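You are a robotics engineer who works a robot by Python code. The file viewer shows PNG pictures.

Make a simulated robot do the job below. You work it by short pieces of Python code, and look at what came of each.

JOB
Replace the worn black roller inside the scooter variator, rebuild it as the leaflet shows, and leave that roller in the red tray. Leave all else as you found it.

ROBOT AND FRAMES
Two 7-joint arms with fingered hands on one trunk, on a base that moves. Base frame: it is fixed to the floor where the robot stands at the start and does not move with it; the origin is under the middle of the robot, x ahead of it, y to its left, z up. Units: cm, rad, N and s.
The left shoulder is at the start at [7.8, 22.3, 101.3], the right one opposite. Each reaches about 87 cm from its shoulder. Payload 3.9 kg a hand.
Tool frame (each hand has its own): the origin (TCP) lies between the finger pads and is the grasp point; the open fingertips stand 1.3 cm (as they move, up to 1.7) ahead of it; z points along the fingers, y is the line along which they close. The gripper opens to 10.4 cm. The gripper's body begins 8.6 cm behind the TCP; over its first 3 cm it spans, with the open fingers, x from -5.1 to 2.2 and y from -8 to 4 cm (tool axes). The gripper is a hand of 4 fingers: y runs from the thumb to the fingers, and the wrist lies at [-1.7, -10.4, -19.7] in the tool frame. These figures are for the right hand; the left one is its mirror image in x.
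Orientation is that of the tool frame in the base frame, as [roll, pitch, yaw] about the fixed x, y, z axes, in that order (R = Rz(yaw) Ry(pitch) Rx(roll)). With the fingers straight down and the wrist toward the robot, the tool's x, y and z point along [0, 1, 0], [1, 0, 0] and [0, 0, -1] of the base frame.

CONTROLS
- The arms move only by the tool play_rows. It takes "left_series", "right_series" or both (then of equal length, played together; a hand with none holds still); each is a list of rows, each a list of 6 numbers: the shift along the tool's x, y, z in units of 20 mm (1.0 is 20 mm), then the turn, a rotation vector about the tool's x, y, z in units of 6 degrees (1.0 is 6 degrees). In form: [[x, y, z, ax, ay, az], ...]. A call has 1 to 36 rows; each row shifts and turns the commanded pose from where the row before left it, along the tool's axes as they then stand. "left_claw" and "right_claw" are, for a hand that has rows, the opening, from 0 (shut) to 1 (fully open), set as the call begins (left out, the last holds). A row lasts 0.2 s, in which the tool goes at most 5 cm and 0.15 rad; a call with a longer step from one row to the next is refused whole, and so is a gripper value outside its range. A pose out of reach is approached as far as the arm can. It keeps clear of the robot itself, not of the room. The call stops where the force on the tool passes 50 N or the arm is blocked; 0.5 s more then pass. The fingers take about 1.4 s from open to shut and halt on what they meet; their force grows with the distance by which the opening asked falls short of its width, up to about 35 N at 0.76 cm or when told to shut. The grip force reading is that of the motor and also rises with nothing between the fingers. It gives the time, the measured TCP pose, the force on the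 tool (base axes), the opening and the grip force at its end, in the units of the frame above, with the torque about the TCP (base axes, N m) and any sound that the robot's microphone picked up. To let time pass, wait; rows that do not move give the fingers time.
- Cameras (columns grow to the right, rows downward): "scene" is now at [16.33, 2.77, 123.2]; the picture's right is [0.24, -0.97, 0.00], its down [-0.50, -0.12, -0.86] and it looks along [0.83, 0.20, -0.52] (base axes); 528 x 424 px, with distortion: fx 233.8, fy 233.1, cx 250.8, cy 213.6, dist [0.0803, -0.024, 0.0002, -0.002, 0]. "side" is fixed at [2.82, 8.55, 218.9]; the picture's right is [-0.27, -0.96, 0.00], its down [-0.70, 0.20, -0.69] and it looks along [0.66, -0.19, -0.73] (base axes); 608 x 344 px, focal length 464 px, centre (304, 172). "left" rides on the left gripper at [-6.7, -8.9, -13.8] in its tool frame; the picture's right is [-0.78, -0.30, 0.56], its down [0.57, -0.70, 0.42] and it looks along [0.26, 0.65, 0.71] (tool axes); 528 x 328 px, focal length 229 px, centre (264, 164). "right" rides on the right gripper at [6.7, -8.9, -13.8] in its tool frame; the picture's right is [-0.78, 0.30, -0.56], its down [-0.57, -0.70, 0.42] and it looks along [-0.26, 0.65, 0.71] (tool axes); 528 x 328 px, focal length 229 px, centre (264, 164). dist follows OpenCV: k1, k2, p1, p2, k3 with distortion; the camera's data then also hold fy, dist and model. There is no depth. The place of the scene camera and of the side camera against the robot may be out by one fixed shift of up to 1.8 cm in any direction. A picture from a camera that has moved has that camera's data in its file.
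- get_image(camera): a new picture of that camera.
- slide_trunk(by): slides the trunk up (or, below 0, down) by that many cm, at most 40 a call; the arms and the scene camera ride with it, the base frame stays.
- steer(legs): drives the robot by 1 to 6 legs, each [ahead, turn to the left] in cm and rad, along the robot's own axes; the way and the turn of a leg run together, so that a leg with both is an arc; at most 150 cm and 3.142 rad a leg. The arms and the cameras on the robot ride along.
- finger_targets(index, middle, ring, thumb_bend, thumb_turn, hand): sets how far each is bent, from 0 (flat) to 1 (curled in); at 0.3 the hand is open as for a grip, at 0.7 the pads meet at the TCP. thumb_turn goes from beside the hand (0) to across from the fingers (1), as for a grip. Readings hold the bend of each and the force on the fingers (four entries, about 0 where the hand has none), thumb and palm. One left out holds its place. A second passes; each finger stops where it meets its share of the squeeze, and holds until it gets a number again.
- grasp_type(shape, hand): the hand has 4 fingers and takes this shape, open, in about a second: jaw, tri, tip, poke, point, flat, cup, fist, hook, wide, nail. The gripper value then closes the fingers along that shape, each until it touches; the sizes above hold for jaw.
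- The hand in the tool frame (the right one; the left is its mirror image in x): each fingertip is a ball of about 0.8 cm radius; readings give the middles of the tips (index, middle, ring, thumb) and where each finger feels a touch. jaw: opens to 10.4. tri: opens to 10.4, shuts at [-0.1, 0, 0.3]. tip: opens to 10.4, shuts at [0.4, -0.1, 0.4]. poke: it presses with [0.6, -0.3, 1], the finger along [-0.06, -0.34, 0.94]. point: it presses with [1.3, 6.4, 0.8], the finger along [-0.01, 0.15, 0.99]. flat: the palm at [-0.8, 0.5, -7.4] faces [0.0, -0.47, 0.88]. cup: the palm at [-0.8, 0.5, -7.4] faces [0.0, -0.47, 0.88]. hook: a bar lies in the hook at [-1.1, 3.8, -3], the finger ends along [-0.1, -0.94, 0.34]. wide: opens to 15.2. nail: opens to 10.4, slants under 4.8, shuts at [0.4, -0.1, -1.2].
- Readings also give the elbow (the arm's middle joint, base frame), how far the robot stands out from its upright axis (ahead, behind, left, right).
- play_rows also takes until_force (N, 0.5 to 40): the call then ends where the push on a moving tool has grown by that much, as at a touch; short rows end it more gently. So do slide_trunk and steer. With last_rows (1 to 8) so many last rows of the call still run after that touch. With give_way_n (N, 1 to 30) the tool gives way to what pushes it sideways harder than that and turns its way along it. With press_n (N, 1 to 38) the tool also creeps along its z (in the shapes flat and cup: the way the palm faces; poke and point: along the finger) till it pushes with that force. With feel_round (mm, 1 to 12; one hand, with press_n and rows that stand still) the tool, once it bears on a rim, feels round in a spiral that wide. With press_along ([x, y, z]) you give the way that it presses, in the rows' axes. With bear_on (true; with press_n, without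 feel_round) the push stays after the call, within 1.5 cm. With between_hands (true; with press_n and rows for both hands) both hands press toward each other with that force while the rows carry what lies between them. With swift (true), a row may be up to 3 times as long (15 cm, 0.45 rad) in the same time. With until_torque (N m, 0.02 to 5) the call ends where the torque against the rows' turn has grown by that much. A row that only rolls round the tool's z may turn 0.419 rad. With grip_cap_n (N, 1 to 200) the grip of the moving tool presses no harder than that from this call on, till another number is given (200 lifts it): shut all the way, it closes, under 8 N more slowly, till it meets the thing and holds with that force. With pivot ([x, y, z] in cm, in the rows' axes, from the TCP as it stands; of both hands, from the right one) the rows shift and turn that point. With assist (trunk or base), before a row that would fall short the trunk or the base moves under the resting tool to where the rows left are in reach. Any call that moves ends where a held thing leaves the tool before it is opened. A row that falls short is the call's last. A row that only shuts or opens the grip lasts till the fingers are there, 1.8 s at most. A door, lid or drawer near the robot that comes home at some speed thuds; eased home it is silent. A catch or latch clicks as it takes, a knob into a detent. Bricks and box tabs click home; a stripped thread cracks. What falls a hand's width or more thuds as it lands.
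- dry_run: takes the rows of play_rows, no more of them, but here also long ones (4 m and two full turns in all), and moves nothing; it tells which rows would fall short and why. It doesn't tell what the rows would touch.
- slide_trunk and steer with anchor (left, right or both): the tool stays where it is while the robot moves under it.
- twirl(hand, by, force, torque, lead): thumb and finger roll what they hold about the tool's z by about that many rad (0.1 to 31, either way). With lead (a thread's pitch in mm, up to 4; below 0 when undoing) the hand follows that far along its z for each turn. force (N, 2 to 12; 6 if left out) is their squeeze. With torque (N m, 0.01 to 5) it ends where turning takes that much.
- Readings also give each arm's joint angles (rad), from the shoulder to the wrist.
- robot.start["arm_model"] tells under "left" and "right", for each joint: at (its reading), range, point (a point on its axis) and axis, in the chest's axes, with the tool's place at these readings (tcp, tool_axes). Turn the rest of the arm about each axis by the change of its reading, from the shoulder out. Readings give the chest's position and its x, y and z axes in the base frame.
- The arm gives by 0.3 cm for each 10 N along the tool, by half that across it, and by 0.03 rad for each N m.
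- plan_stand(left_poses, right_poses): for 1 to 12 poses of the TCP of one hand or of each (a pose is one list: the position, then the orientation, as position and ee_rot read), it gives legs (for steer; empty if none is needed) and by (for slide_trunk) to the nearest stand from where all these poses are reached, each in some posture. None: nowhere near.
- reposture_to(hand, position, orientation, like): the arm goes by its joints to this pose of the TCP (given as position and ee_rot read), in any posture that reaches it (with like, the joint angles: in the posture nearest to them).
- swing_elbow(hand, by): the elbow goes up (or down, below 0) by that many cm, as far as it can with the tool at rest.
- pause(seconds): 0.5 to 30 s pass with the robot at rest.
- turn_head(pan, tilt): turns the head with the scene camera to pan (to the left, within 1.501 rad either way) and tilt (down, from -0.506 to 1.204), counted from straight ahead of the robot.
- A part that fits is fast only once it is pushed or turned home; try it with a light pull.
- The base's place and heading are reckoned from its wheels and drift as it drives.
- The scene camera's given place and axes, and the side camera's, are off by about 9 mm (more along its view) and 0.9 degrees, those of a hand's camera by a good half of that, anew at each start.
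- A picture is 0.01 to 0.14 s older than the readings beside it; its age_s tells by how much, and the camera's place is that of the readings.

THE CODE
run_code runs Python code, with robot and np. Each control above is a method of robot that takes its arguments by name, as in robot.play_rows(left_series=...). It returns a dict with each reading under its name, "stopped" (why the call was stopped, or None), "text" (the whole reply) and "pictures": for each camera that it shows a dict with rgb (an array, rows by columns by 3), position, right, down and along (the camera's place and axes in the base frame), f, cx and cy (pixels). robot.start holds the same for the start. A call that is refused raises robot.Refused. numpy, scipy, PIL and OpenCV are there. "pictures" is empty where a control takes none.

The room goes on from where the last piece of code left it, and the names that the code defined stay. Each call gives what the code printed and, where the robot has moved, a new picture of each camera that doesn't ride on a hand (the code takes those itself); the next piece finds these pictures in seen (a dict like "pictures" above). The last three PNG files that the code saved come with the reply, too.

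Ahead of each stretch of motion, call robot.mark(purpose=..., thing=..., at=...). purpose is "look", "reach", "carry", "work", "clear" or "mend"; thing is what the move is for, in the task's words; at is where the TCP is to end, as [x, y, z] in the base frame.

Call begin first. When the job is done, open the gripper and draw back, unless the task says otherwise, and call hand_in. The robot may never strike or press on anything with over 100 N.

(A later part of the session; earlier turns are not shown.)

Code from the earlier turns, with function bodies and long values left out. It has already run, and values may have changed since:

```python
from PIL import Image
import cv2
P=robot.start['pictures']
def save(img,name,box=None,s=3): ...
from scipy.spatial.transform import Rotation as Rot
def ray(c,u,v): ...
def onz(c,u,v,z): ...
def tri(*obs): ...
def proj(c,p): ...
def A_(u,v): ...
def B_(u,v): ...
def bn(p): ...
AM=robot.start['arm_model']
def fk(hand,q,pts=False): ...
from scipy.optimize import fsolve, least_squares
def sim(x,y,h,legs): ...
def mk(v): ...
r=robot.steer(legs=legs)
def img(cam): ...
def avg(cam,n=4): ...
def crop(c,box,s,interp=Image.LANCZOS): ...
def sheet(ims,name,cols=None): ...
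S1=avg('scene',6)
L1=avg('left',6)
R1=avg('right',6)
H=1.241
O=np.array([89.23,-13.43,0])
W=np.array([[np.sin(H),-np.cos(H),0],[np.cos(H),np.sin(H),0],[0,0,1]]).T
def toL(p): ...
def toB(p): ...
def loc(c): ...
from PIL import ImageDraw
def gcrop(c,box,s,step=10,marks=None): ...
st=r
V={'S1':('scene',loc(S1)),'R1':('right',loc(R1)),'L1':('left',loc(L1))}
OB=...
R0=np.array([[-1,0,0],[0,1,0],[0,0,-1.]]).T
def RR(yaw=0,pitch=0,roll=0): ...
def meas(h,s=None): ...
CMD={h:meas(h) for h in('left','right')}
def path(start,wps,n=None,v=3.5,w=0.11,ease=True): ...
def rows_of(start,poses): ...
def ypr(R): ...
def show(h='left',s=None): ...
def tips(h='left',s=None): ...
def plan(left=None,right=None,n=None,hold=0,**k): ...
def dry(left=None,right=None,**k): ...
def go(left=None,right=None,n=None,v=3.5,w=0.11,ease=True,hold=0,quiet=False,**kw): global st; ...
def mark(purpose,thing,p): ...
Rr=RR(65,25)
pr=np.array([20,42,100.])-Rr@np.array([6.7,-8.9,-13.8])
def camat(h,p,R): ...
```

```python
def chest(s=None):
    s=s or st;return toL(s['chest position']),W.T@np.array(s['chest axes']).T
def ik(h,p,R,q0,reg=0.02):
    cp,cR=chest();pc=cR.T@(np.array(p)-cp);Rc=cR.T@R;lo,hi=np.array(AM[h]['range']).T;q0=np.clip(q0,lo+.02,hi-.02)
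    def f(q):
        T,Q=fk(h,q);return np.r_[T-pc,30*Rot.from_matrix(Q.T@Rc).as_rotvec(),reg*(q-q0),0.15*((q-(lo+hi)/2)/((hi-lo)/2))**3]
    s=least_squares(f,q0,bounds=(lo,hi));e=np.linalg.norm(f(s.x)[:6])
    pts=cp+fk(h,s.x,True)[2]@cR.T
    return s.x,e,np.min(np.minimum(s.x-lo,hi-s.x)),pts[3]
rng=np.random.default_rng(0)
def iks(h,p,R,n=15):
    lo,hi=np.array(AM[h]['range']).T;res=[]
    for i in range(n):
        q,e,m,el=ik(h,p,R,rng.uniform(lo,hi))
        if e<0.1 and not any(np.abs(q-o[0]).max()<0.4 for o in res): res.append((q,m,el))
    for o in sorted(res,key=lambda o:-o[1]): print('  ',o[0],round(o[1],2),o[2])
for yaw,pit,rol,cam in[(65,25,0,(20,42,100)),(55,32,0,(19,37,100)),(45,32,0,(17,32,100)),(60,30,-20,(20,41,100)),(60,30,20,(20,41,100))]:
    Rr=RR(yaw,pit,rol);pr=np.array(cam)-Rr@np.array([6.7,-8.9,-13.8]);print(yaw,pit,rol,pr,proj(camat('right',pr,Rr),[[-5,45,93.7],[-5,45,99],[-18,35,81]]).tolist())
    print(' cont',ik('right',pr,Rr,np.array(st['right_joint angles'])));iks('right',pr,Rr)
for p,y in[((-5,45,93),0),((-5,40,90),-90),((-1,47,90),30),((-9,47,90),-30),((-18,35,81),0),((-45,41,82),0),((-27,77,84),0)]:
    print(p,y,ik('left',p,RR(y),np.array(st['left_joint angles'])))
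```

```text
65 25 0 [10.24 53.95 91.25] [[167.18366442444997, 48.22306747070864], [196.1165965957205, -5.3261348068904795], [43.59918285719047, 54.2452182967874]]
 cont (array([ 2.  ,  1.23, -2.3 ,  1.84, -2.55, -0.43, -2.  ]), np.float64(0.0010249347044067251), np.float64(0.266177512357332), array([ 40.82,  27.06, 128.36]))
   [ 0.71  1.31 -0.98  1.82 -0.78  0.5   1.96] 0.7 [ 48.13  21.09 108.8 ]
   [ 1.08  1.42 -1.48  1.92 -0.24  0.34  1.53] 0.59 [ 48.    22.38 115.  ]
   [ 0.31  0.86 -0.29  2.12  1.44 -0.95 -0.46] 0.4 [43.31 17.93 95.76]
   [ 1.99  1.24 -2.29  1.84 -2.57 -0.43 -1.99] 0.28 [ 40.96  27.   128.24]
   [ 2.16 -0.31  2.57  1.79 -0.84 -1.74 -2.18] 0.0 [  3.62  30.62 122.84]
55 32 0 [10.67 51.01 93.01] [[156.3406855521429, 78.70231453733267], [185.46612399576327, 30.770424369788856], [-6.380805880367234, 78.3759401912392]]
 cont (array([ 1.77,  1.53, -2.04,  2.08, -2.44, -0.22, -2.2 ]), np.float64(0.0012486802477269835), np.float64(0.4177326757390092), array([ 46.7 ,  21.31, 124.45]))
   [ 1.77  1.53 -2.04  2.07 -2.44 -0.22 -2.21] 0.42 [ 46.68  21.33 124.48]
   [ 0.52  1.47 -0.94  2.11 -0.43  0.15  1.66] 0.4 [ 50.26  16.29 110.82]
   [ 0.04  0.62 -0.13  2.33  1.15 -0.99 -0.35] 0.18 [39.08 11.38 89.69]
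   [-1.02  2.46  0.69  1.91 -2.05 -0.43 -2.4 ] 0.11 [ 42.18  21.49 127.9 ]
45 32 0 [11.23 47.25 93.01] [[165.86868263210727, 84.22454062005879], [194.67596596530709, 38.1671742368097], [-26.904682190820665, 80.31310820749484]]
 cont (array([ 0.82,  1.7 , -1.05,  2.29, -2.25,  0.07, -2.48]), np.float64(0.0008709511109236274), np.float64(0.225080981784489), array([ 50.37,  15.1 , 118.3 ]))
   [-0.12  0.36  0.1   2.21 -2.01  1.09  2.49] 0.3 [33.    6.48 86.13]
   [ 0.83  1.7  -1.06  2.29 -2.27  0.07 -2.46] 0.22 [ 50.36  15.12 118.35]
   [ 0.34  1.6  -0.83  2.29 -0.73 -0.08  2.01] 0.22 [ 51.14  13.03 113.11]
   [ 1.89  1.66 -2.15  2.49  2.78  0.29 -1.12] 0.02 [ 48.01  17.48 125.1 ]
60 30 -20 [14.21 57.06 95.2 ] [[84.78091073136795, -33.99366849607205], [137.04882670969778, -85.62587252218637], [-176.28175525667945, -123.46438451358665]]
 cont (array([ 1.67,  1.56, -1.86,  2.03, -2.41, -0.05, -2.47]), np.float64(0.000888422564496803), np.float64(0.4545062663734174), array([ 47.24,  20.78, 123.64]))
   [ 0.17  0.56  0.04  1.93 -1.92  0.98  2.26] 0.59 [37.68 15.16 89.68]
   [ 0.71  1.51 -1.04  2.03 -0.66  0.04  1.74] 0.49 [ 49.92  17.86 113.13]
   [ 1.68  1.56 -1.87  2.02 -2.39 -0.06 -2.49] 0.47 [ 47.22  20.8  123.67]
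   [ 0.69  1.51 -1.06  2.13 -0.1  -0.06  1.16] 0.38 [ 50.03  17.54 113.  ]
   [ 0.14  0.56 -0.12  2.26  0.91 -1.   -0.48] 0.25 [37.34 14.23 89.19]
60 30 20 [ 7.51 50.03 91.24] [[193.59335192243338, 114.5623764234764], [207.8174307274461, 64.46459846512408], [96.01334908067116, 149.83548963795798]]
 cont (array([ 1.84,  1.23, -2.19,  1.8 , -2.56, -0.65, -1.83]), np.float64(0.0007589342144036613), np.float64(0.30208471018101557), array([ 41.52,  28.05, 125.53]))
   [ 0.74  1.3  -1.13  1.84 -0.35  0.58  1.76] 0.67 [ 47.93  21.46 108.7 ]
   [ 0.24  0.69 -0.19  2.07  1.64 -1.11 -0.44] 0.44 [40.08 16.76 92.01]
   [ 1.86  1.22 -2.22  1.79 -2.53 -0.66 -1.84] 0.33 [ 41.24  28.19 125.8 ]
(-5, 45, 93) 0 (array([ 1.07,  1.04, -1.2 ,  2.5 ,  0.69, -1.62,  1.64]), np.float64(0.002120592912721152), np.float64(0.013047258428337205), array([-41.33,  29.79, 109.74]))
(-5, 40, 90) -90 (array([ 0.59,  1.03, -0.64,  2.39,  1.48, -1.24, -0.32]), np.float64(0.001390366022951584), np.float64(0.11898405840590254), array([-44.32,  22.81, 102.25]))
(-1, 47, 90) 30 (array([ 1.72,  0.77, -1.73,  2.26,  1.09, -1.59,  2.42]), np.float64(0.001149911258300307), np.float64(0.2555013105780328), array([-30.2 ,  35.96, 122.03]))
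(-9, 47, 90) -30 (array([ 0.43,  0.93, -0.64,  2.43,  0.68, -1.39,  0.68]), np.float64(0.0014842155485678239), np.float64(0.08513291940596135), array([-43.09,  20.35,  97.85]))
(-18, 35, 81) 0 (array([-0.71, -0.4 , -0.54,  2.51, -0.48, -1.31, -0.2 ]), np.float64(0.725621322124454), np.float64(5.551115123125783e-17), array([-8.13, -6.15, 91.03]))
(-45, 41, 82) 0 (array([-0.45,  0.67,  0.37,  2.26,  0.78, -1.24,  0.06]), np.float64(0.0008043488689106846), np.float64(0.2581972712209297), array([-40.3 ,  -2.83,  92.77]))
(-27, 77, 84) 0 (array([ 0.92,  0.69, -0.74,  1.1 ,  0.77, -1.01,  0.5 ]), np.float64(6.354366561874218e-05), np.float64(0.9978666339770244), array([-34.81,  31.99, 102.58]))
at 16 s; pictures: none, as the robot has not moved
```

```python
for back in (6,9):
  print('back',back)
  for p,y,pt in[((-5,45,93),0,0),((-5,45,100),0,0),((-5,40,90),-90,0),((-1,47,90),30,0),((-9,47,90),-30,0),((-18,47,81),0,0),((-18,35,81),0,0),((-25,42,81),0,0),((-25,42,81),-90,0),((-45,41,82),0,0),((-27,77,84),0,20)]:
    q,e,m,el=ik('left',np.array(p)+[0,back,0],RR(y,pt),np.array(st['left_joint angles']));print(p,y,q,round(e,2),round(m,2),el)
  for yaw,pit,rol,cam in[(55,32,0,(19,37,100)),(45,32,0,(17,32,100)),(60,30,20,(20,41,100)),(55,25,20,(18,40,100))]:
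    Rr=RR(yaw,pit,rol);pr=np.array(cam)-Rr@np.array([6.7,-8.9,-13.8])
    print(yaw,pit,rol,pr,ik('right',pr+[0,back,0],Rr,np.array(st['right_joint angles'])))
```

```text
back 6
(-5, 45, 93) 0 [ 1.2   1.04 -1.27  2.32  0.76 -1.47  1.58] 0.0 0.2 [-40.47  30.97 112.32]
(-5, 45, 100) 0 [ 1.47  1.13 -1.3   2.34  1.03 -1.44  1.59] 0.0 0.17 [-40.46  30.62 119.52]
(-5, 40, 90) -90 [ 0.78  1.02 -0.75  2.18  1.58 -1.18 -0.43] 0.0 0.33 [-43.05  26.23 104.89]
(-1, 47, 90) 30 [ 1.65  0.75 -1.68  2.07  1.05 -1.56  2.25] 0.0 0.45 [-30.21  36.37 120.02]
(-9, 47, 90) -30 [ 0.67  1.02 -0.79  2.24  0.81 -1.22  0.7 ] 0.0 0.28 [-43.48  24.43 102.8 ]
(-18, 47, 81) 0 [ 0.32  0.95 -0.72  2.17  0.36 -1.29  1.04] 0.0 0.34 [-43.73  17.5   96.75]
(-18, 35, 81) 0 [-0.3   0.24 -0.44  2.44 -0.16 -1.48  0.4 ] 0.0 0.07 [-27.47   0.38  85.46]
(-25, 42, 81) 0 [-0.06  0.94 -0.38  2.32  0.36 -1.25  0.82] 0.0 0.2 [-44.71   8.13  95.14]
(-25, 42, 81) -90 [ 0.36  1.21 -0.45  1.93  1.79 -1.25 -1.06] 0.0 0.59 [-47.91  16.84 103.9 ]
(-45, 41, 82) 0 [-0.33  0.93  0.21  2.1   0.84 -1.1   0.24] 0.0 0.41 [-45.51   1.75  96.94]
(-27, 77, 84) 0 [ 0.84  0.52 -0.56  0.94  0.39 -0.62  0.53] 0.0 0.9 [-31.38  31.61  99.02]
55 32 0 [10.67 51.01 93.01] (array([ 1.8 ,  1.36, -2.07,  1.85, -2.44, -0.31, -2.12]), np.float64(0.0009108990764218311), np.float64(0.4228804096615484), array([ 43.93,  25.5 , 125.02]))
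45 32 0 [11.23 47.25 93.01] (array([ 1.36,  1.57, -1.59,  2.09, -2.27, -0.01, -2.39]), np.float64(0.00043005438187812344), np.float64(0.4255114274612444), array([ 48.33,  20.31, 120.4 ]))
60 30 20 [ 7.51 50.03 91.24] (array([ 1.81,  1.07, -2.19,  1.54, -2.54, -0.76, -1.76]), np.float64(0.0006217693323055299), np.float64(0.323601638720171), array([ 38.3 ,  31.26, 124.7 ]))
55 25 20 [ 7.01 49.62 89.93] (array([ 1.87,  1.06, -2.24,  1.61, -2.51, -0.61, -1.72]), np.float64(0.00072560742720452), np.float64(0.3301568128015546), array([ 37.77,  31.16, 125.81]))
back 9
(-5, 45, 93) 0 [ 1.23  1.01 -1.29  2.21  0.79 -1.42  1.53] 0.0 0.3 [-39.73  31.63 112.74]
(-5, 45, 100) 0 [ 1.48  1.1  -1.32  2.24  1.03 -1.4   1.53] 0.0 0.27 [-39.69  31.3  119.4 ]
(-5, 40, 90) -90 [ 0.85  0.99 -0.79  2.06  1.62 -1.19 -0.49] 0.0 0.45 [-41.95  27.76 105.49]
(-1, 47, 90) 30 [ 1.62  0.72 -1.65  1.96  1.03 -1.54  2.17] 0.0 0.47 [-29.84  36.65 118.99]
(-9, 47, 90) -30 [ 0.77  1.01 -0.85  2.13  0.86 -1.17  0.68] 0.0 0.38 [-42.84  26.14 104.26]
(-18, 47, 81) 0 [ 0.46  0.98 -0.8   2.08  0.43 -1.24  1.08] 0.0 0.43 [-43.79  20.28  98.77]
(-18, 35, 81) 0 [-0.18  0.32 -0.42  2.37 -0.07 -1.49  0.48] 0.0 0.14 [-29.84   4.05  85.43]
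(-25, 42, 81) 0 [ 0.08  1.03 -0.47  2.23  0.43 -1.2   0.89] 0.0 0.28 [-46.03  11.59  97.49]
(-25, 42, 81) -90 [ 0.47  1.15 -0.53  1.81  1.79 -1.28 -1.09] 0.0 0.71 [-46.8   19.42 103.68]
(-45, 41, 82) 0 [-0.25  1.08  0.09  2.02  0.88 -1.01  0.33] 0.0 0.5 [-47.69   4.45  99.87]
(-27, 77, 84) 0 [ 1.04  0.49 -0.78  0.64  0.59 -0.48  0.53] 0.0 0.61 [-28.73  34.65 102.94]
55 32 0 [10.67 51.01 93.01] (array([ 1.81,  1.27, -2.09,  1.73, -2.44, -0.36, -2.08]), np.float64(0.0008216046375341989), np.float64(0.42582908681211773), array([ 42.27,  27.45, 125.14]))
45 32 0 [11.23 47.25 93.01] (array([ 1.51,  1.48, -1.74,  1.98, -2.28, -0.06, -2.33]), np.float64(0.0005783418719784154), np.float64(0.5359345989416218), array([ 46.91,  22.71, 121.47]))
60 30 20 [ 7.51 50.03 91.24] (array([ 1.79,  0.99, -2.19,  1.39, -2.53, -0.82, -1.72]), np.float64(0.0005790364019518779), np.float64(0.33114140553534366), array([ 36.52,  32.76, 123.93]))
55 25 20 [ 7.01 49.62 89.93] (array([ 1.85,  0.98, -2.24,  1.48, -2.51, -0.67, -1.67]), np.float64(0.000674153860987285), np.float64(0.33049850337771813), array([ 36.07,  32.58, 125.14]))
at 16 s; pictures: none, as the robot has not moved
```

```python
mark('reach','top nut of the variator',[-8,45,102])
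st=robot.steer(legs=[[-7,0]]);print(st['stopped'],st['robot x, y, heading'],toL(st['chest position']))
CMD={h:meas(h) for h in('left','right')};print(CMD)
def snap(name,cam,n=3):
    c=loc(avg(cam,n));c['st']=st;V[name]=(cam,c);return c
snap('S2','scene');snap('R2','right');snap('L2','left')
Rr=RR(55,32,8);pr=np.array([19.5,38,100.])-Rr@np.array([6.7,-8.9,-13.8]);print(pr,proj(camat('right',pr,Rr),[[-5,45,93.7],[-5,45,99],[-18,35,81]]).tolist())
for wp in ([(pr,Rr)],[([13,50,104],RR(20,32,8)),(pr,Rr)],[([13,50,104],RR(55,10,8)),(pr,Rr)]):
    a,e=plan(right=wp);print(robot.dry_run(**a)['text'])
```

```text
None [87.28, -20.31, 1.241] [  0.15  -6.84 113.09]
{'left': (array([-36.87,  41.27, 112.78]), array([[-1.,  0.,  0.],
       [ 0.,  1., -0.],
       [-0., -0., -1.]])), 'right': (array([  7.54,  43.19, 120.15]), array([[-1., -0.,  0.],
       [-0.,  1., -0.],
       [-0., -0., -1.]]))}
[ 9.68 50.63 92.34] [[166.80131612537787, 95.2143748483704], [189.56108919698784, 46.133998173730575], [29.193950684708454, 113.43745407694098]]
right hand would fall short: row 9, 10, 11, 12, 13 (row 9: joint 7 at its end (1 is at the shoulder); short by 1.8 cm and 0.07 rad; another posture of the arm reaches the last pose; with assist the robot looks for a place from which the rows are in reach)
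right fingertips at the last pose, as now bent (base frame): [[110.9, 34.5, 95.5], [112.5, 36.1, 95.2], [114.5, 37.5, 95.2], [117.8, 27.1, 89.1]]
every row is in reach
right fingertips at the last pose, as now bent (base frame): [[110.9, 34.6, 95.5], [112.6, 36.1, 95.2], [114.6, 37.5, 95.2], [117.8, 27.1, 89.1]]
right hand would fall short: row 9, 10, 11, 12, 13, 14 (row 9: joint 7 at its end (1 is at the shoulder); short by 2.1 cm and 0.122 rad; another posture of the arm reaches the last pose; with assist the robot looks for a place from which the rows are in reach)
right fingertips at the last pose, as now bent (base frame): [[110.9, 34.6, 95.5], [112.6, 36.1, 95.2], [114.6, 37.5, 95.2], [117.8, 27.1, 89.2]]
at 18 s; pictures: scene, side
```

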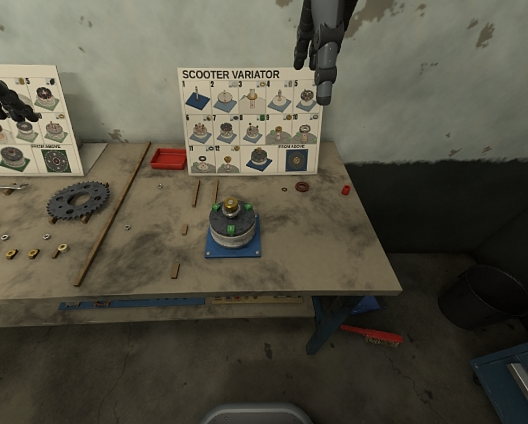

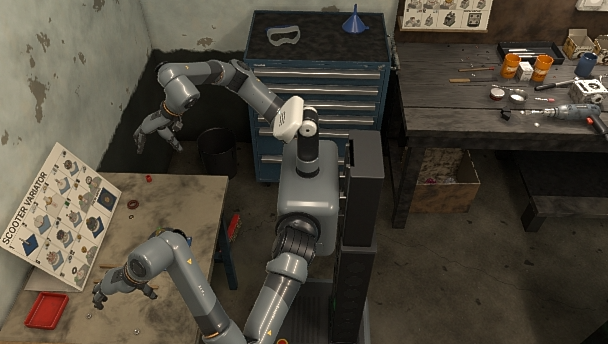

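```python
mark('reach','top nut of the variator',[-4.6,45,100])
st=robot.grasp_type(shape='tip',hand='left');print(st['left_fingertips'],st['left_bend'])
go(left=[([-17,43.5,105],RR())],right=[([13,50,104],RR(20,32,8))])
snap('R3','right');snap('L3','left');snap('S3','scene')
go(left=[([-5.4,45,100],RR())],right=[(pr,Rr)],left_claw=0.5)
show('right');print(st['left_fingertips'],st['left_joint angles'],st['right_joint angles'])
snap('R4','right');snap('L4','left');snap('S4','scene')
sheet([crop(V['R3'][1],(0,0,528,328),2.2),crop(V['L3'][1],(0,0,528,328),2.2)],'a.png',1)
sheet([crop(V['R4'][1],(0,0,528,328),2.6)],'b.png',1)
sheet([crop(V['L4'][1],(0,0,528,328),2.6)],'c.png',1)
```

```text
[[-1.16, 5.82, 0.26], [1.09, -0.29, -4.07], [3.06, -0.69, -4.86], [0.02, -5.94, 0.08]] [0.32, 0.9, 0.92, 0.3, 0.98]
left t 21.0 p [-16.93  43.43 105.16] ypr [-0.05  0.03 -0.06] cmd-meas [-0.07  0.07 -0.16] F [ 0.66  0.86 -0.2 ] M [-0.    0.01 -0.01] w 9.81 g 0.1 ff [0.0, 0.1, 0.1, 0.0, 0.1, 0.0] stop None
    ["left joints allow a turn about the tool's z of: [4.014, -2.443]", "right joints allow a turn about the tool's z of: [5.934, 0.0]"]
right t 21.0 p [ 13.15  49.87 103.92] ypr [19.88 31.97  8.11] cmd-meas [-0.15  0.13  0.08] F [-1.08  1.   -0.1 ] M [ 0.05 -0.03  0.01] w 10.37 g 0.0 ff [0.0, 0.0, 0.0, 0.0, 0.0, 0.0] stop None
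    ["left joints allow a turn about the tool's z of: [4.014, -2.443]", "right joints allow a turn about the tool's z of: [5.934, 0.0]"]
left t 24.3 p [ -5.35  44.91 100.01] ypr [-0.05  0.03 -0.06] cmd-meas [-0.05  0.09 -0.01] F [-0.1   0.28  0.3 ] M [-0.01 -0.   -0.02] w 5.04 g 0.0 ff [0.0, 0.0, 0.0, 0.0, 0.1, 0.0] stop None
    ["left joints allow a turn about the tool's z of: [4.189, -2.269]", "right joints allow a turn about the tool's z of: [0.524, -1.745]"]
right t 24.3 p [ 9.86 50.49 92.41] ypr [55.01 32.15  8.06] cmd-meas [-0.17  0.13 -0.07] F [-0.44 -0.89  0.3 ] M [-0.01 -0.03  0.  ] w 10.37 g 0.0 ff [0.1, 0.0, 0.1, 0.0, 0.0, 0.1] stop None
    ["left joints allow a turn about the tool's z of: [4.189, -2.269]", "right joints allow a turn about the tool's z of: [0.524, -1.745]"]
right t 24.3 p [ 9.86 50.49 92.41] ypr [55.01 32.15  8.06] cmd-meas [-0.17  0.13 -0.07] F [-0.44 -0.89  0.3 ] M [-0.01 -0.03  0.  ] w 10.37 g 0.0 ff [0.1, 0.0, 0.1, 0.0, 0.0, 0.1] stop None
    ["left joints allow a turn about the tool's z of: [4.189, -2.269]", "right joints allow a turn about the tool's z of: [0.524, -1.745]"]
[[-1.0, 3.29, 0.43], [1.13, -0.31, -4.57], [2.99, -0.67, -5.44], [0.03, -3.4, 0.27]] [1.021, 0.864, -0.857, 2.274, 0.799, -1.763, 1.353] [1.85, 1.239, -2.176, 1.717, -2.423, -0.494, -2.005]
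at 24 s; pictures: scene, side, a.png, b.png, c.png
```

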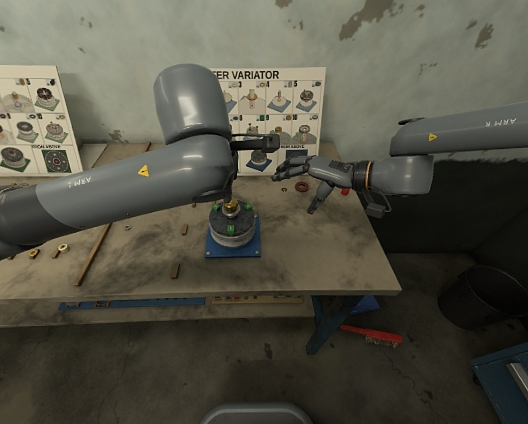

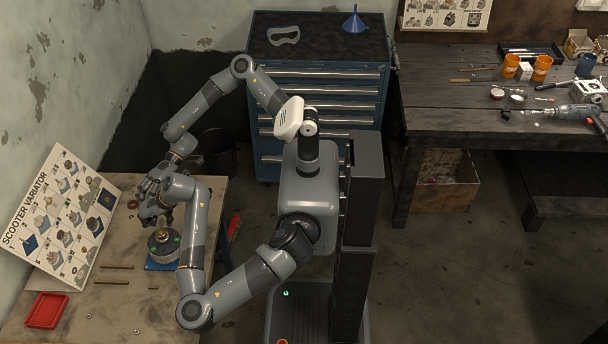

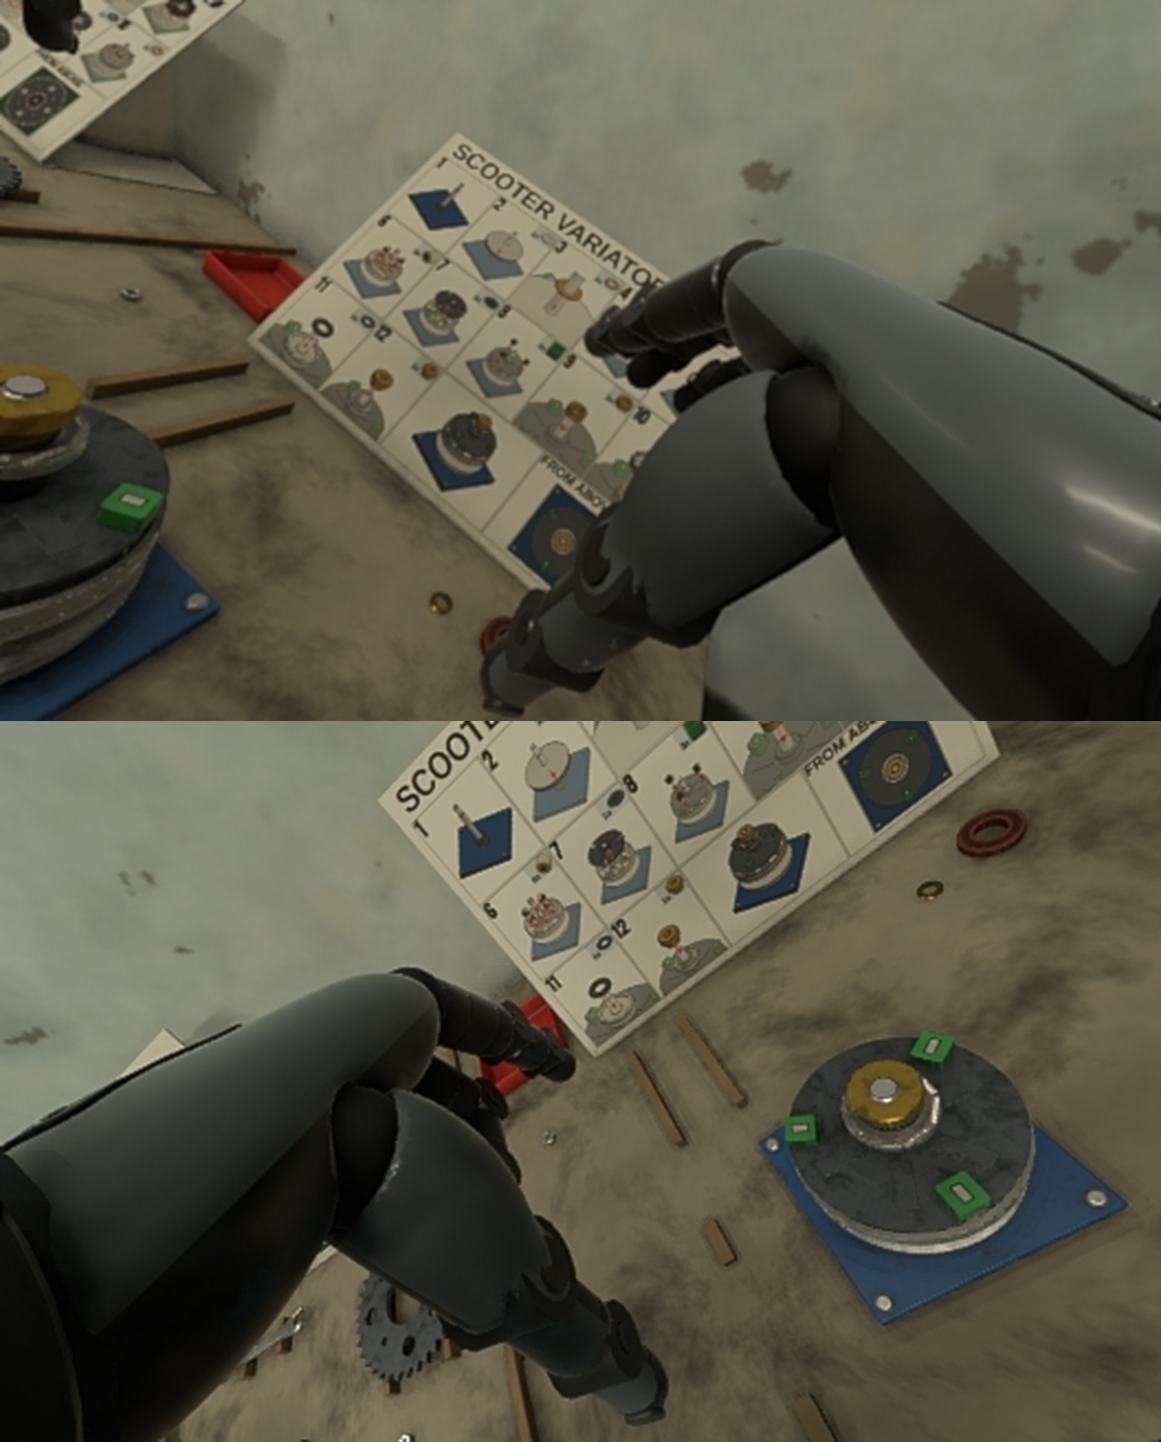

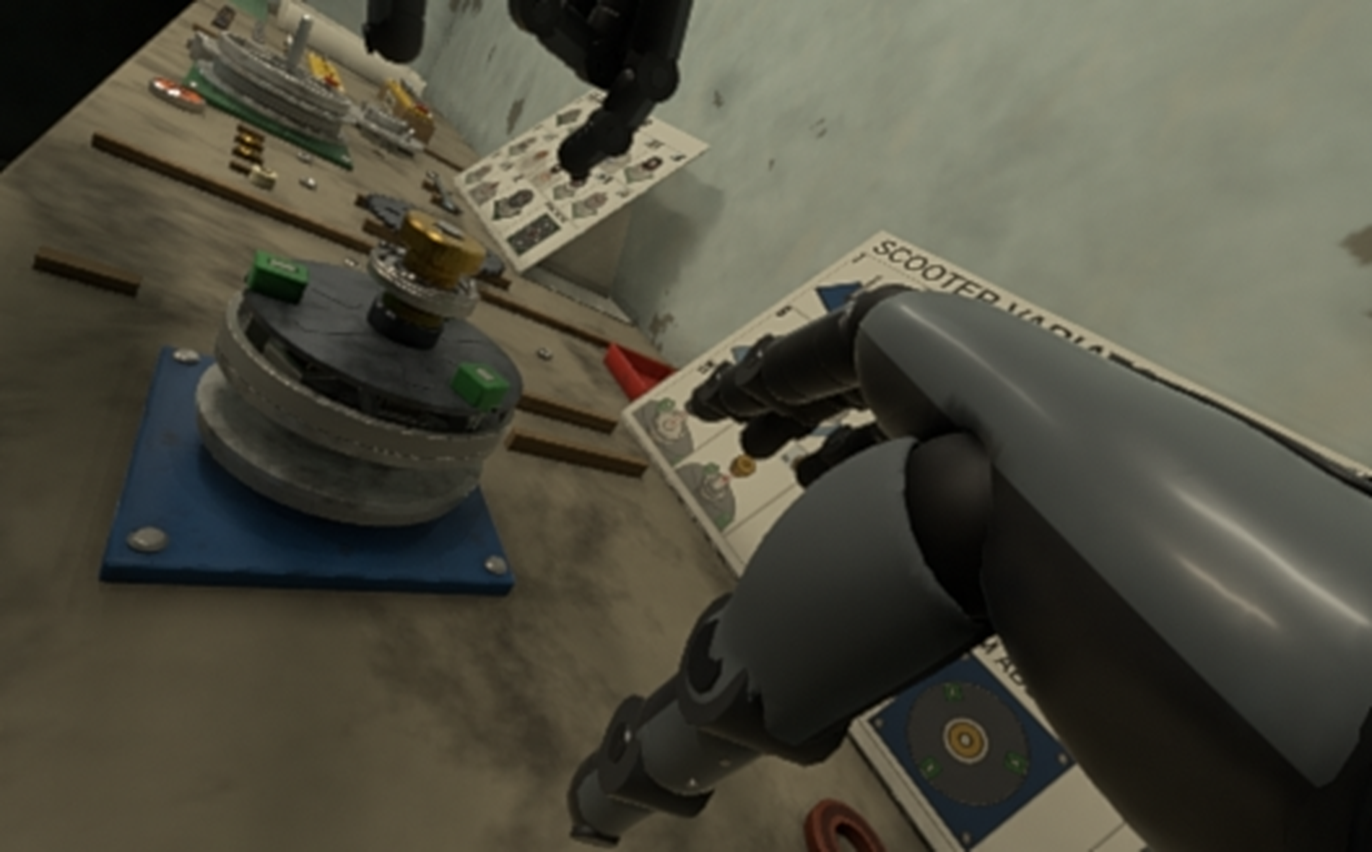

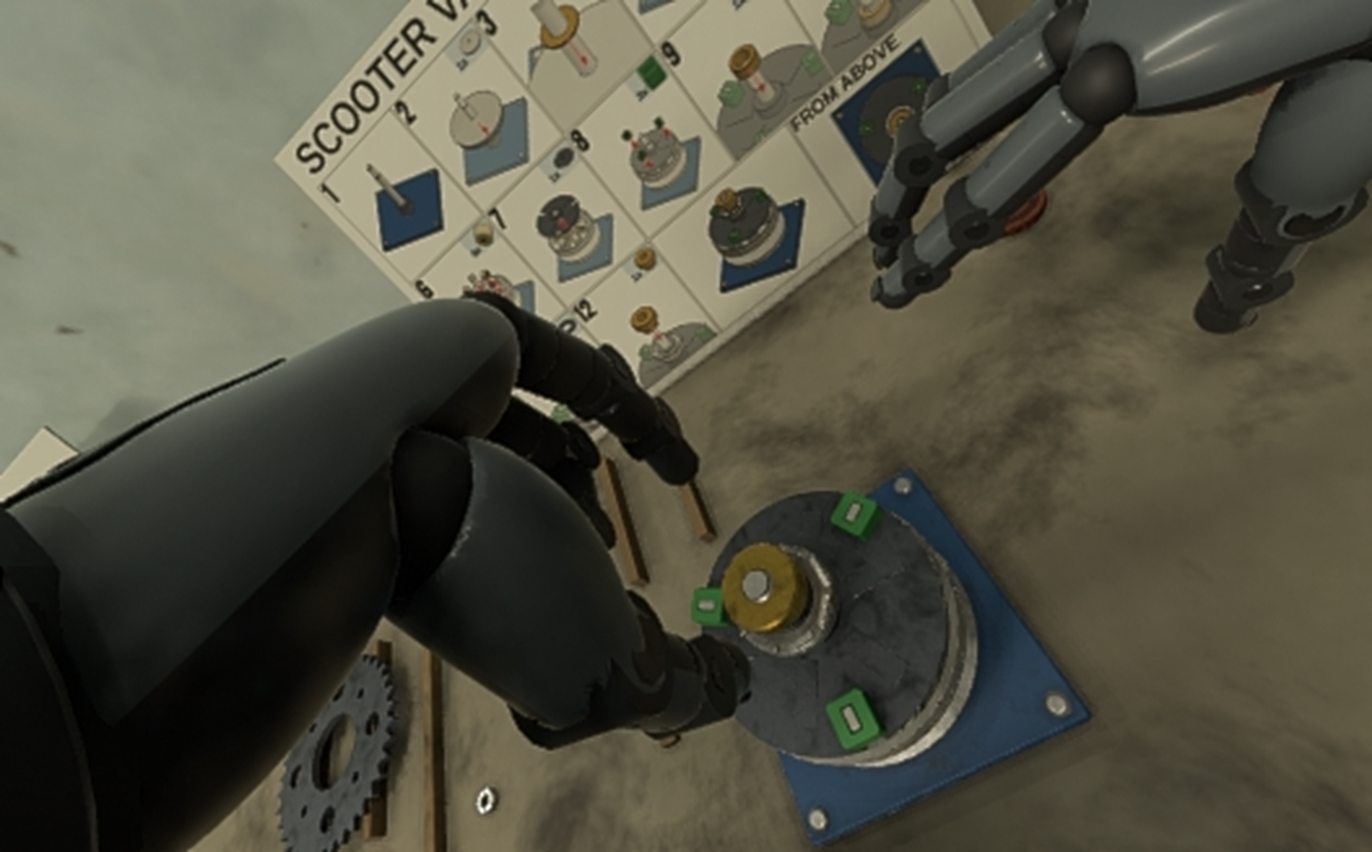

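```python
LM={'shaft':[-4.91,45.09,93.7],'pA':[-4.84,40.45,90],'pB':[-9,47.44,89.8],'pC':[-0.96,47.44,89.9],'FR':[1.22,39.09,81.77],'BR':[1.11,51.32,81.75],'BL':[-11.38,51.21,81.81],'FL':[-11.2,39,81.8]}
from scipy import ndimage as ndi
def blob(c,uv,kind,rad=8,S=6):
    u,v=uv;x0,y0=int(round(u))-rad-6,int(round(v))-rad-6;n=2*(rad+6)+1
    im=np.array(Image.fromarray(c['rgb']).crop((x0,y0,x0+n,y0+n)).resize((n*S,n*S),Image.BICUBIC)).astype(float)
    Rr_,G,B=im[...,0],im[...,1],im[...,2]
    if kind=='screw': m=(Rr_>0.85*B)&(Rr_>45)
    elif kind=='post': m=(Rr_>0.8*G)&(Rr_>70)
    else: m=(B>0.68*Rr_)&(Rr_>70)
    lab,k=ndi.label(m);best=None
    for i in range(1,k+1):
        ys,xs=np.nonzero(lab==i)
        if len(xs)<2*S*S or xs.min()==0 or ys.min()==0 or xs.max()==n*S-1 or ys.max()==n*S-1: continue
        mm=ndi.binary_fill_holes(lab==i);ys,xs=np.nonzero(mm)
        p=np.array([x0+(xs.mean()+.5)/S-.5,y0+(ys.mean()+.5)/S-.5]);d=np.linalg.norm(p-uv)
        if d<rad and(best is None or d<best[0]): best=(d,p)
    return None if best is None else best[1]
OB={k:{} for k in LM};ims=[]
for n in ['S1','R1','L1','S2','R2','L2','R3','L3','R4','L4','S4']:
    c=V[n][1]
    for k,p in LM.items():
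        uv=proj(c,p)[0]
        if not(4<uv[0]<c['rgb'].shape[1]-4 and 4<uv[1]<c['rgb'].shape[0]-4): continue
        b=blob(c,uv,'post' if k[0]=='p' else 'shaft' if k=='shaft' else 'screw',rad=10)
        u0=b if b is not None else uv
        bx=(int(u0[0])-12,int(u0[1])-12,int(u0[0])+13,int(u0[1])+13)
        im=gcrop(c,bx,6,marks=None if b is None else [b]);ImageDraw.Draw(im).text((60,135),n+' '+k,fill=(0,255,255));ims.append(im)
        if b is not None: OB[k][n]=b
sheet(ims,'a.png',9)
```

```text
at 24 s; pictures: a.png
```

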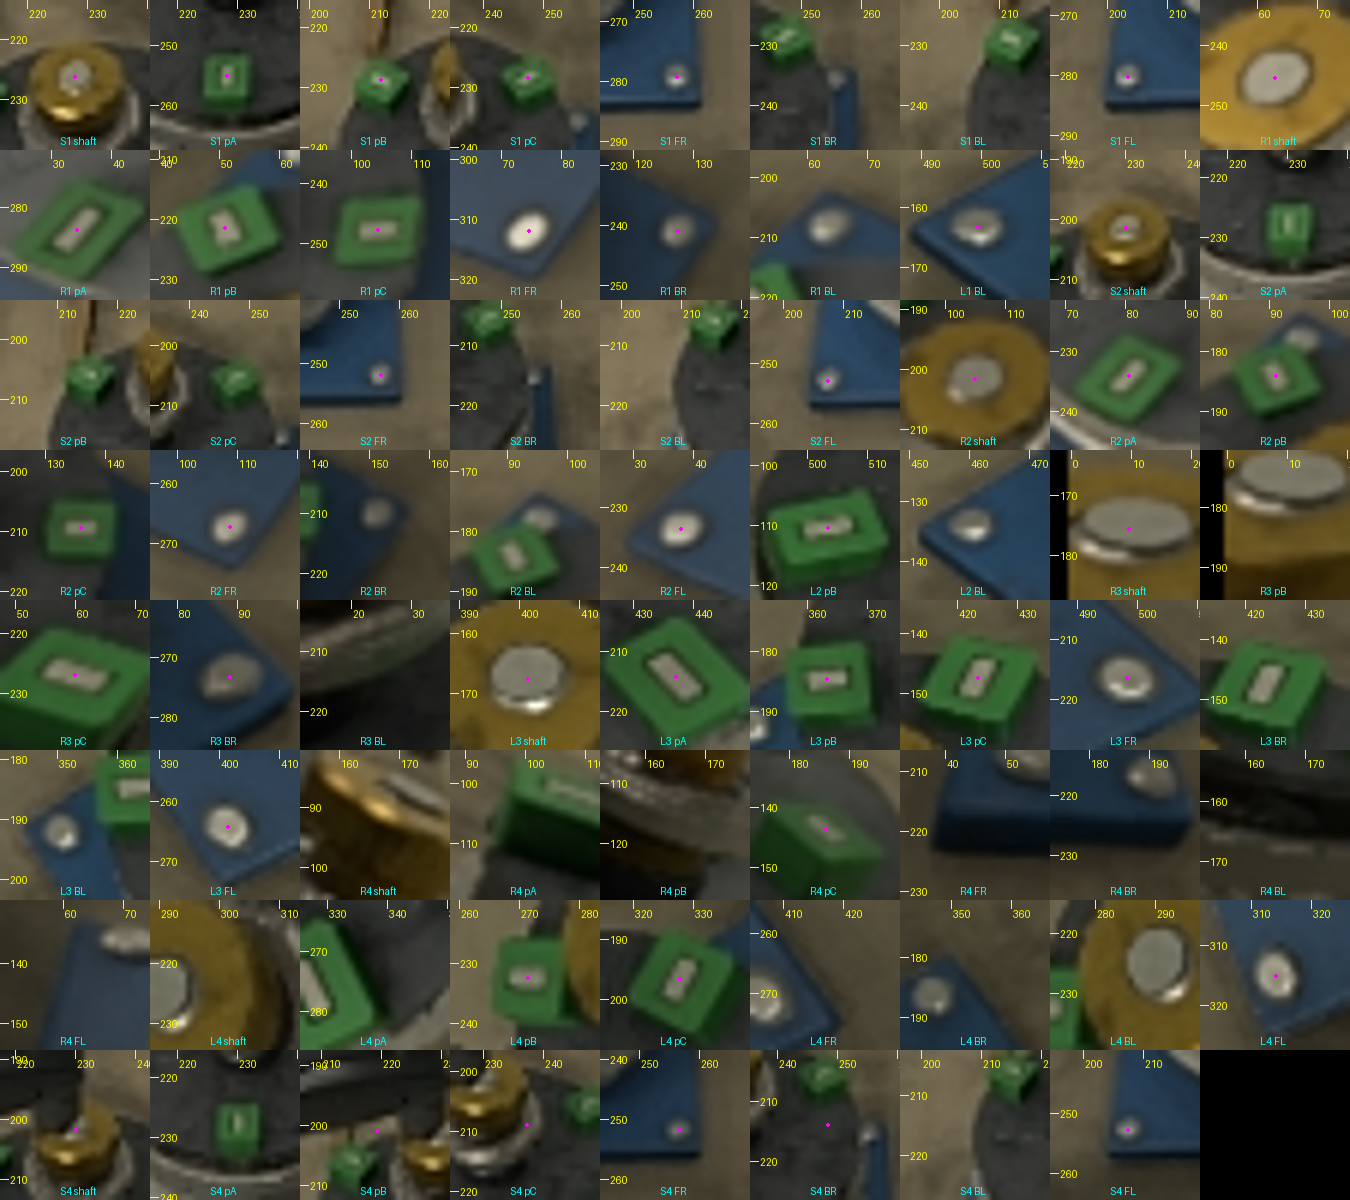

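```python
for k in OB: OB[k].pop('S4',None)
for n,k,uv in [('R4','FR',(56.2,207)),('R4','BR',(190.1,217)),('R4','FL',(71.2,136.6)),('R4','pA',(107.7,102)),('L4','pA',(327.4,276.2)),('L4','FR',(406.2,270.5)),('L4','BR',(347,186.3)),('L3','BL',(349,192)),('L2','BL',(458.6,134)),('R2','BR',(150,210)),('R1','BL',(63.6,207.9)),('S1','BR',(255.6,235.6))]:
    b=blob(V[n][1],np.array(uv),'post' if k[0]=='p' else 'screw',rad=8)
    print(n,k,uv,b);OB[k][n]=b if b is not None and np.linalg.norm(b-uv)<1 else np.array(uv,float)
OB['shaft'].update({'L3':np.array([399.6,166.5]),'L4':np.array([290.3,224.4]),'R3':np.array([10.8,174.3]),'R4':np.array([172.7,87.4])})
CAL={k:np.zeros(6) for k in('scene','left','right')};VD={};BS=np.zeros(3)
def adj(c,x):
    M=np.array([c['right'],c['down'],c['along']]).T;d=dict(c);d['position']=c['position']+M@x[:3]
    M=M@Rot.from_rotvec(x[3:]).as_matrix();d['right'],d['down'],d['along']=M.T;return d
def cam(n,cal=None,vd=None,bs=None):
    cal=cal or CAL;vd=VD if vd is None else vd;bs=BS if bs is None else bs
    k,c=V[n];d=adj(c,cal[k]+vd.get(n,0))
    if n in('S1','R1','L1'):
        Q=Rot.from_euler('z',bs[2]).as_matrix();d['position']=Q@d['position']+[bs[0],bs[1],0]
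        for a in('right','down','along'): d[a]=Q@d[a]
    return d
from scipy.sparse import lil_matrix
ZT=80.3
def bundle(OB,LM,sp=0.05,sr=0.001):
    global CAL,VD,BS,ZT
    ks=[k for k in OB if len(OB[k])>=2];vs=sorted({n for k in ks for n in OB[k]});cs=list(CAL)
    x0=np.r_[np.concatenate([CAL[c] for c in cs]),BS,ZT,np.concatenate([VD.get(n,np.zeros(6)) for n in vs]),np.concatenate([LM[k] for k in ks])]
    ov=22+6*len(vs)
    idx={n:[i for i,k in enumerate(ks) if n in OB[k]] for n in vs};uv={n:np.array([OB[ks[i]][n] for i in idx[n]]) for n in vs}
    tb=[i for i,k in enumerate(ks) if k.startswith('T')]
    def un(x): return {c:x[6*i:6*i+6] for i,c in enumerate(cs)},x[18:21],x[21],{n:x[22+6*i:28+6*i] for i,n in enumerate(vs)},x[ov:].reshape(-1,3)
    def f(x):
        cal,bs,zt,vd,X=un(x);r=[]
        for n in vs:
            e=(proj(cam(n,cal,vd,bs),X[idx[n]])-uv[n]).ravel()/0.3;r.append(e/(1+(e/2)**2)**.25)
        r.append((X[tb,2]-zt)/0.02)
        r.append(x[:18]/np.tile([.5]*3+[.008]*3,3));r.append(bs/[.3,.3,.005]);r.append([(zt-80)/3]);r.append(x[22:ov]/np.tile([sp]*3+[sr]*3,len(vs)))
        return np.concatenate(r)
    m=len(f(x0));J=lil_matrix((m,len(x0)));o=0
    for j,n in enumerate(vs):
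        for i in idx[n]:
            J[o:o+2,:21]=1;J[o:o+2,22+6*j:28+6*j]=1;J[o:o+2,ov+3*i:ov+3*i+3]=1;o+=2
    for i in tb: J[o,21]=1;J[o,ov+3*i+2]=1;o+=1
    for i in range(ov): J[o+i,i]=1
    from scipy.optimize._numdiff import approx_derivative,group_columns
    J=J.tocsr();grp=group_columns(J);x=x0;lam=1e-6
    for it in range(15):
        Jx=approx_derivative(f,x,sparsity=(J,grp),method='2-point');r0=f(x);A=(Jx.T@Jx).toarray()
        dx=-np.linalg.solve(A+lam*np.diag(np.diag(A)),Jx.T@r0)
        if (f(x+dx)**2).sum()<(r0**2).sum(): x=x+dx;lam/=10
        else: lam=max(lam*100,1e-6)
    CAL,BS,ZT,vd,X=un(x);VD.update(vd)
    for k,p in zip(ks,X): LM[k]=p
    sd=np.sqrt(np.diag(np.linalg.inv(A)))
    for n in vs:
        e=np.linalg.norm(proj(cam(n),X[idx[n]])-uv[n],axis=1);print(n,len(e),'med %.2f max %.2f'%(np.median(e),e.max()),VD[n][:3],np.degrees(VD[n][3:]))
    for i,c in enumerate(cs): print(c,CAL[c][:3],np.degrees(CAL[c][3:]),'sd',sd[6*i:6*i+3])
    print('base',BS,'ZT',ZT,sd[21])
    for i,k in enumerate(ks):
        if k[0] not in 'TQ': print(k,LM[k],sd[ov+3*i:ov+3*i+3])
bundle(OB,LM)
```

```text
R4 FR (56.2, 207) [ 56.53 206.93]
R4 BR (190.1, 217) None
R4 FL (71.2, 136.6) None
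R4 pA (107.7, 102) None
L4 pA (327.4, 276.2) [327.19 276.29]
L4 FR (406.2, 270.5) [406.5  270.59]
L4 BR (347, 186.3) None
L3 BL (349, 192) None
L2 BL (458.6, 134) None
R2 BR (150, 210) None
R1 BL (63.6, 207.9) None
S1 BR (255.6, 235.6) None
L1 1 med 0.08 max 0.08 [-0.01  0.02  0.02] [-0.01 -0.02  0.01]
L2 2 med 0.18 max 0.23 [ 0.04 -0.02 -0.04] [ 0.02  0.06 -0.01]
L3 7 med 0.33 max 0.91 [-0.06  0.01  0.03] [ 0.   -0.06  0.  ]
L4 7 med 1.97 max 2.63 [ 0.04 -0.   -0.01] [-0.    0.03 -0.01]
R1 7 med 0.22 max 0.71 [0.01 0.01 0.02] [-0.    0.01 -0.  ]
R2 7 med 0.17 max 0.99 [-0.01 -0.01 -0.02] [ 0.   -0.01 -0.  ]
R3 3 med 4.41 max 4.63 [ 0.01 -0.    0.02] [0.   0.01 0.  ]
R4 6 med 5.40 max 7.73 [-0.02  0.   -0.01] [-0.   -0.02 -0.01]
S1 7 med 0.21 max 0.35 [0.   0.01 0.  ] [-0.02  0.01  0.  ]
S2 3 med 0.20 max 0.22 [-0.01 -0.02  0.  ] [ 0.02 -0.01  0.  ]
scene [-0.94 -0.27  0.55] [ 0.22 -0.11  0.35] sd [0.28 0.31 0.28]
left [ 0.25  0.09 -0.22] [ 0.34  0.03 -0.35] sd [0.17 0.23 0.16]
right [-0.25 -0.08  0.05] [ 0.07 -0.37 -0.27] sd [0.23 0.2  0.16]
base [-0.12  0.1  -0.  ] ZT 80.0 2.9999999999999996
shaft [-5.51 44.93 94.78] [0.16 0.14 0.22]
pA [-5.44 40.41 91.06] [0.17 0.15 0.23]
pB [-9.37 47.12 91.03] [0.17 0.15 0.23]
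pC [-1.61 47.18 91.04] [0.16 0.14 0.23]
FR [ 0.44 39.1  83.23] [0.17 0.16 0.28]
BR [ 0.32 50.92 83.21] [0.17 0.16 0.29]
BL [-11.55  50.94  83.19] [0.19 0.17 0.27]
FL [-11.32  39.02  83.24] [0.19 0.16 0.28]
at 24 s; pictures: none, as the robot has not moved
```

```python
for n in V: print(n,V[n][1]['position'],V[n][1]['f'],V[n][1].get('st',{}).get('robot x, y, heading'),V[n][1].get('st',{}).get('chest position'))
import io,contextlib
with contextlib.redirect_stdout(io.StringIO()):
    for i in range(3): bundle(OB,LM)
bundle(OB,LM)
for n in('L3','L4','R3','R4'):
    print(n,{k:(proj(cam(n),LM[k])[0]-OB[k][n]).round(1).tolist() for k in OB if n in OB[k]})
```

```text
S1 [  0.26  14.9  131.86] 233.8 None None
R1 [  1.05  41.02 134.11] 228.6 None None
L1 [-30.02  39.12 126.62] 228.6 None None
S2 [  0.14   8.15 131.82] 233.8 [87.28, -20.31, 1.241] [87.16, -19.95, 113.09]
R2 [  0.94  34.28 133.93] 228.6 [87.28, -20.31, 1.241] [87.16, -19.95, 113.09]
L2 [-30.22  32.26 126.61] 228.6 [87.28, -20.31, 1.241] [87.16, -19.95, 113.09]
R3 [ 14.03  33.83 111.69] 228.6 [87.28, -20.31, 1.241] [87.07, -19.93, 113.09]
L3 [-10.15  34.38 118.92] 228.6 [87.28, -20.31, 1.241] [87.07, -19.93, 113.09]
S3 [  0.14   7.95 131.8 ] 233.8 [87.28, -20.31, 1.241] [87.07, -19.93, 113.09]
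R4 [19.59 37.91 99.96] 228.6 [87.28, -20.31, 1.241] [87.11, -19.93, 113.17]
L4 [  1.37  35.86 113.8 ] 228.6 [87.28, -20.31, 1.241] [87.11, -19.93, 113.17]
S4 [  0.18   7.96 131.88] 233.8 [87.28, -20.31, 1.241] [87.11, -19.93, 113.17]
L1 1 med 0.16 max 0.16 [-0.02  0.02  0.02] [-0.02 -0.03  0.02]
L2 2 med 0.11 max 0.18 [ 0.03 -0.02 -0.03] [ 0.02  0.05 -0.01]
L3 7 med 0.22 max 1.31 [-0.02  0.01  0.02] [ 0.   -0.03  0.  ]
L4 7 med 0.17 max 0.34 [ 0.01 -0.02 -0.01] [ 0.    0.01 -0.02]
R1 7 med 0.19 max 0.84 [0.02 0.01 0.02] [-0.    0.01 -0.  ]
R2 7 med 0.14 max 1.01 [-0.   -0.01 -0.02] [-0.01 -0.01  0.  ]
R3 3 med 0.12 max 0.14 [ 0.   -0.01  0.02] [0.01 0.01 0.  ]
R4 6 med 0.22 max 0.36 [-0.02 -0.   -0.01] [ 0.   -0.02 -0.01]
S1 7 med 0.24 max 0.30 [0.   0.01 0.  ] [-0.02  0.01  0.  ]
S2 3 med 0.17 max 0.19 [-0.01 -0.02  0.  ] [ 0.02 -0.01  0.  ]
scene [-0.89 -0.25  0.61] [ 0.16 -0.12  0.46] sd [0.26 0.3  0.26]
left [0.25 0.02 0.11] [ 0.34 -0.04 -0.22] sd [0.15 0.21 0.15]
right [-0.24 -0.16  0.34] [ 0.05 -0.38 -0.22] sd [0.2  0.17 0.14]
base [-0.12  0.15 -0.  ] ZT 80.0 2.9999999999999996
shaft [-5.48 45.22 94.36] [0.14 0.13 0.19]
pA [-5.45 40.69 90.53] [0.14 0.13 0.2 ]
pB [-9.4  47.46 90.56] [0.15 0.13 0.21]
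pC [-1.58 47.51 90.55] [0.14 0.12 0.2 ]
FR [ 0.49 39.36 82.65] [0.14 0.14 0.23]
BR [ 0.37 51.27 82.61] [0.15 0.12 0.23]
BL [-11.61  51.31  82.69] [0.16 0.15 0.24]
FL [-11.4   39.29  82.66] [0.16 0.14 0.22]
L3 {'shaft': [1.3, 0.1], 'pA': [-0.1, 0.1], 'pB': [-0.2, 0.0], 'pC': [-0.2, -0.2], 'FR': [-0.1, -0.2], 'BL': [0.3, -0.0], 'FL': [-0.2, 0.1]}
L4 {'shaft': [-0.3, 0.0], 'pA': [0.2, 0.0], 'pB': [-0.1, -0.1], 'pC': [0.1, -0.1], 'FR': [0.0, -0.1], 'BR': [-0.0, 0.3], 'FL': [0.2, -0.0]}
R3 {'shaft': [0.1, 0.1], 'pC': [-0.0, -0.1], 'BR': [-0.0, -0.1]}
R4 {'shaft': [-0.3, -0.0], 'pA': [0.3, -0.1], 'pC': [-0.2, 0.1], 'FR': [-0.0, 0.0], 'BR': [0.2, 0.0], 'FL': [-0.1, -0.0]}
at 24 s; pictures: none, as the robot has not moved
```

```python
OB['shaft']['L3']=np.array([400.7,166.5])
def warp(c,o,ex,ey,xr,yr,res):
    xs=np.arange(xr[0],xr[1],res);ys=np.arange(yr[1],yr[0],-res);X,Y=np.meshgrid(xs,ys)
    p=np.array(o,float)+X[...,None]*np.array(ex,float)+Y[...,None]*np.array(ey,float)
    uv=proj(c,p.reshape(-1,3)).reshape(*X.shape,2).astype(np.float32)
    uv[((p-c['position'])@c['along'])<1]=-100
    return cv2.remap(c['rgb'],uv[...,0],uv[...,1],cv2.INTER_CUBIC),xs,ys
def grid(im,xs,ys,step=1,gain=1.0,lines=False):
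    im=Image.fromarray(np.clip(255*(im/255.)**(1/gain),0,255).astype(np.uint8));d=ImageDraw.Draw(im,'RGBA');res=xs[1]-xs[0]
    for x in np.arange(np.ceil(xs[0]/step)*step,xs[-1],step):
        X=(x-xs[0])/res;d.line([X,0,X,8],fill=(255,255,0));d.text((X+2,8),'%g'%round(x,2),fill=(255,255,0))
        for y in np.arange(np.ceil(ys[-1]/step)*step,ys[0],step):
            Y=(ys[0]-y)/res;d.line([X-2,Y,X+2,Y],fill=(0,255,255,170));d.line([X,Y-2,X,Y+2],fill=(0,255,255,170))
    for y in np.arange(np.ceil(ys[-1]/step)*step,ys[0],step):
        Y=(ys[0]-y)/res;d.line([0,Y,8,Y],fill=(255,255,0));d.text((10,Y-5),'%g'%round(y,2),fill=(255,255,0))
    return im
def C(c): return cam(c) if isinstance(c,str) else c
def top(c,z,xr,yr,res=0.02,step=1,gain=1.3):
    return grid(*warp(C(c),[0,0,z],[1,0,0],[0,1,0],xr,yr,res),step,gain)
def side(c,p,hw,zr,res=0.015,step=1,gain=1.5):
    c=C(c);d=np.array([p[0],p[1],0])-c['position']*[1,1,0];d/=np.linalg.norm(d);ex=np.array([d[1],-d[0],0])
    return grid(*warp(c,[p[0],p[1],0],ex,[0,0,1],(-hw,hw),zr,res),step,gain)
sheet([top(n,81.4,(-50,25),(28,75),0.12,5) for n in('L2','L3','L4','R2','R3','R4')],'b.png',2)
sheet([side('R4',LM['shaft'],6.5,(86,101),0.012)],'a.png')
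```

```text
at 24 s; pictures: b.png, a.png
```

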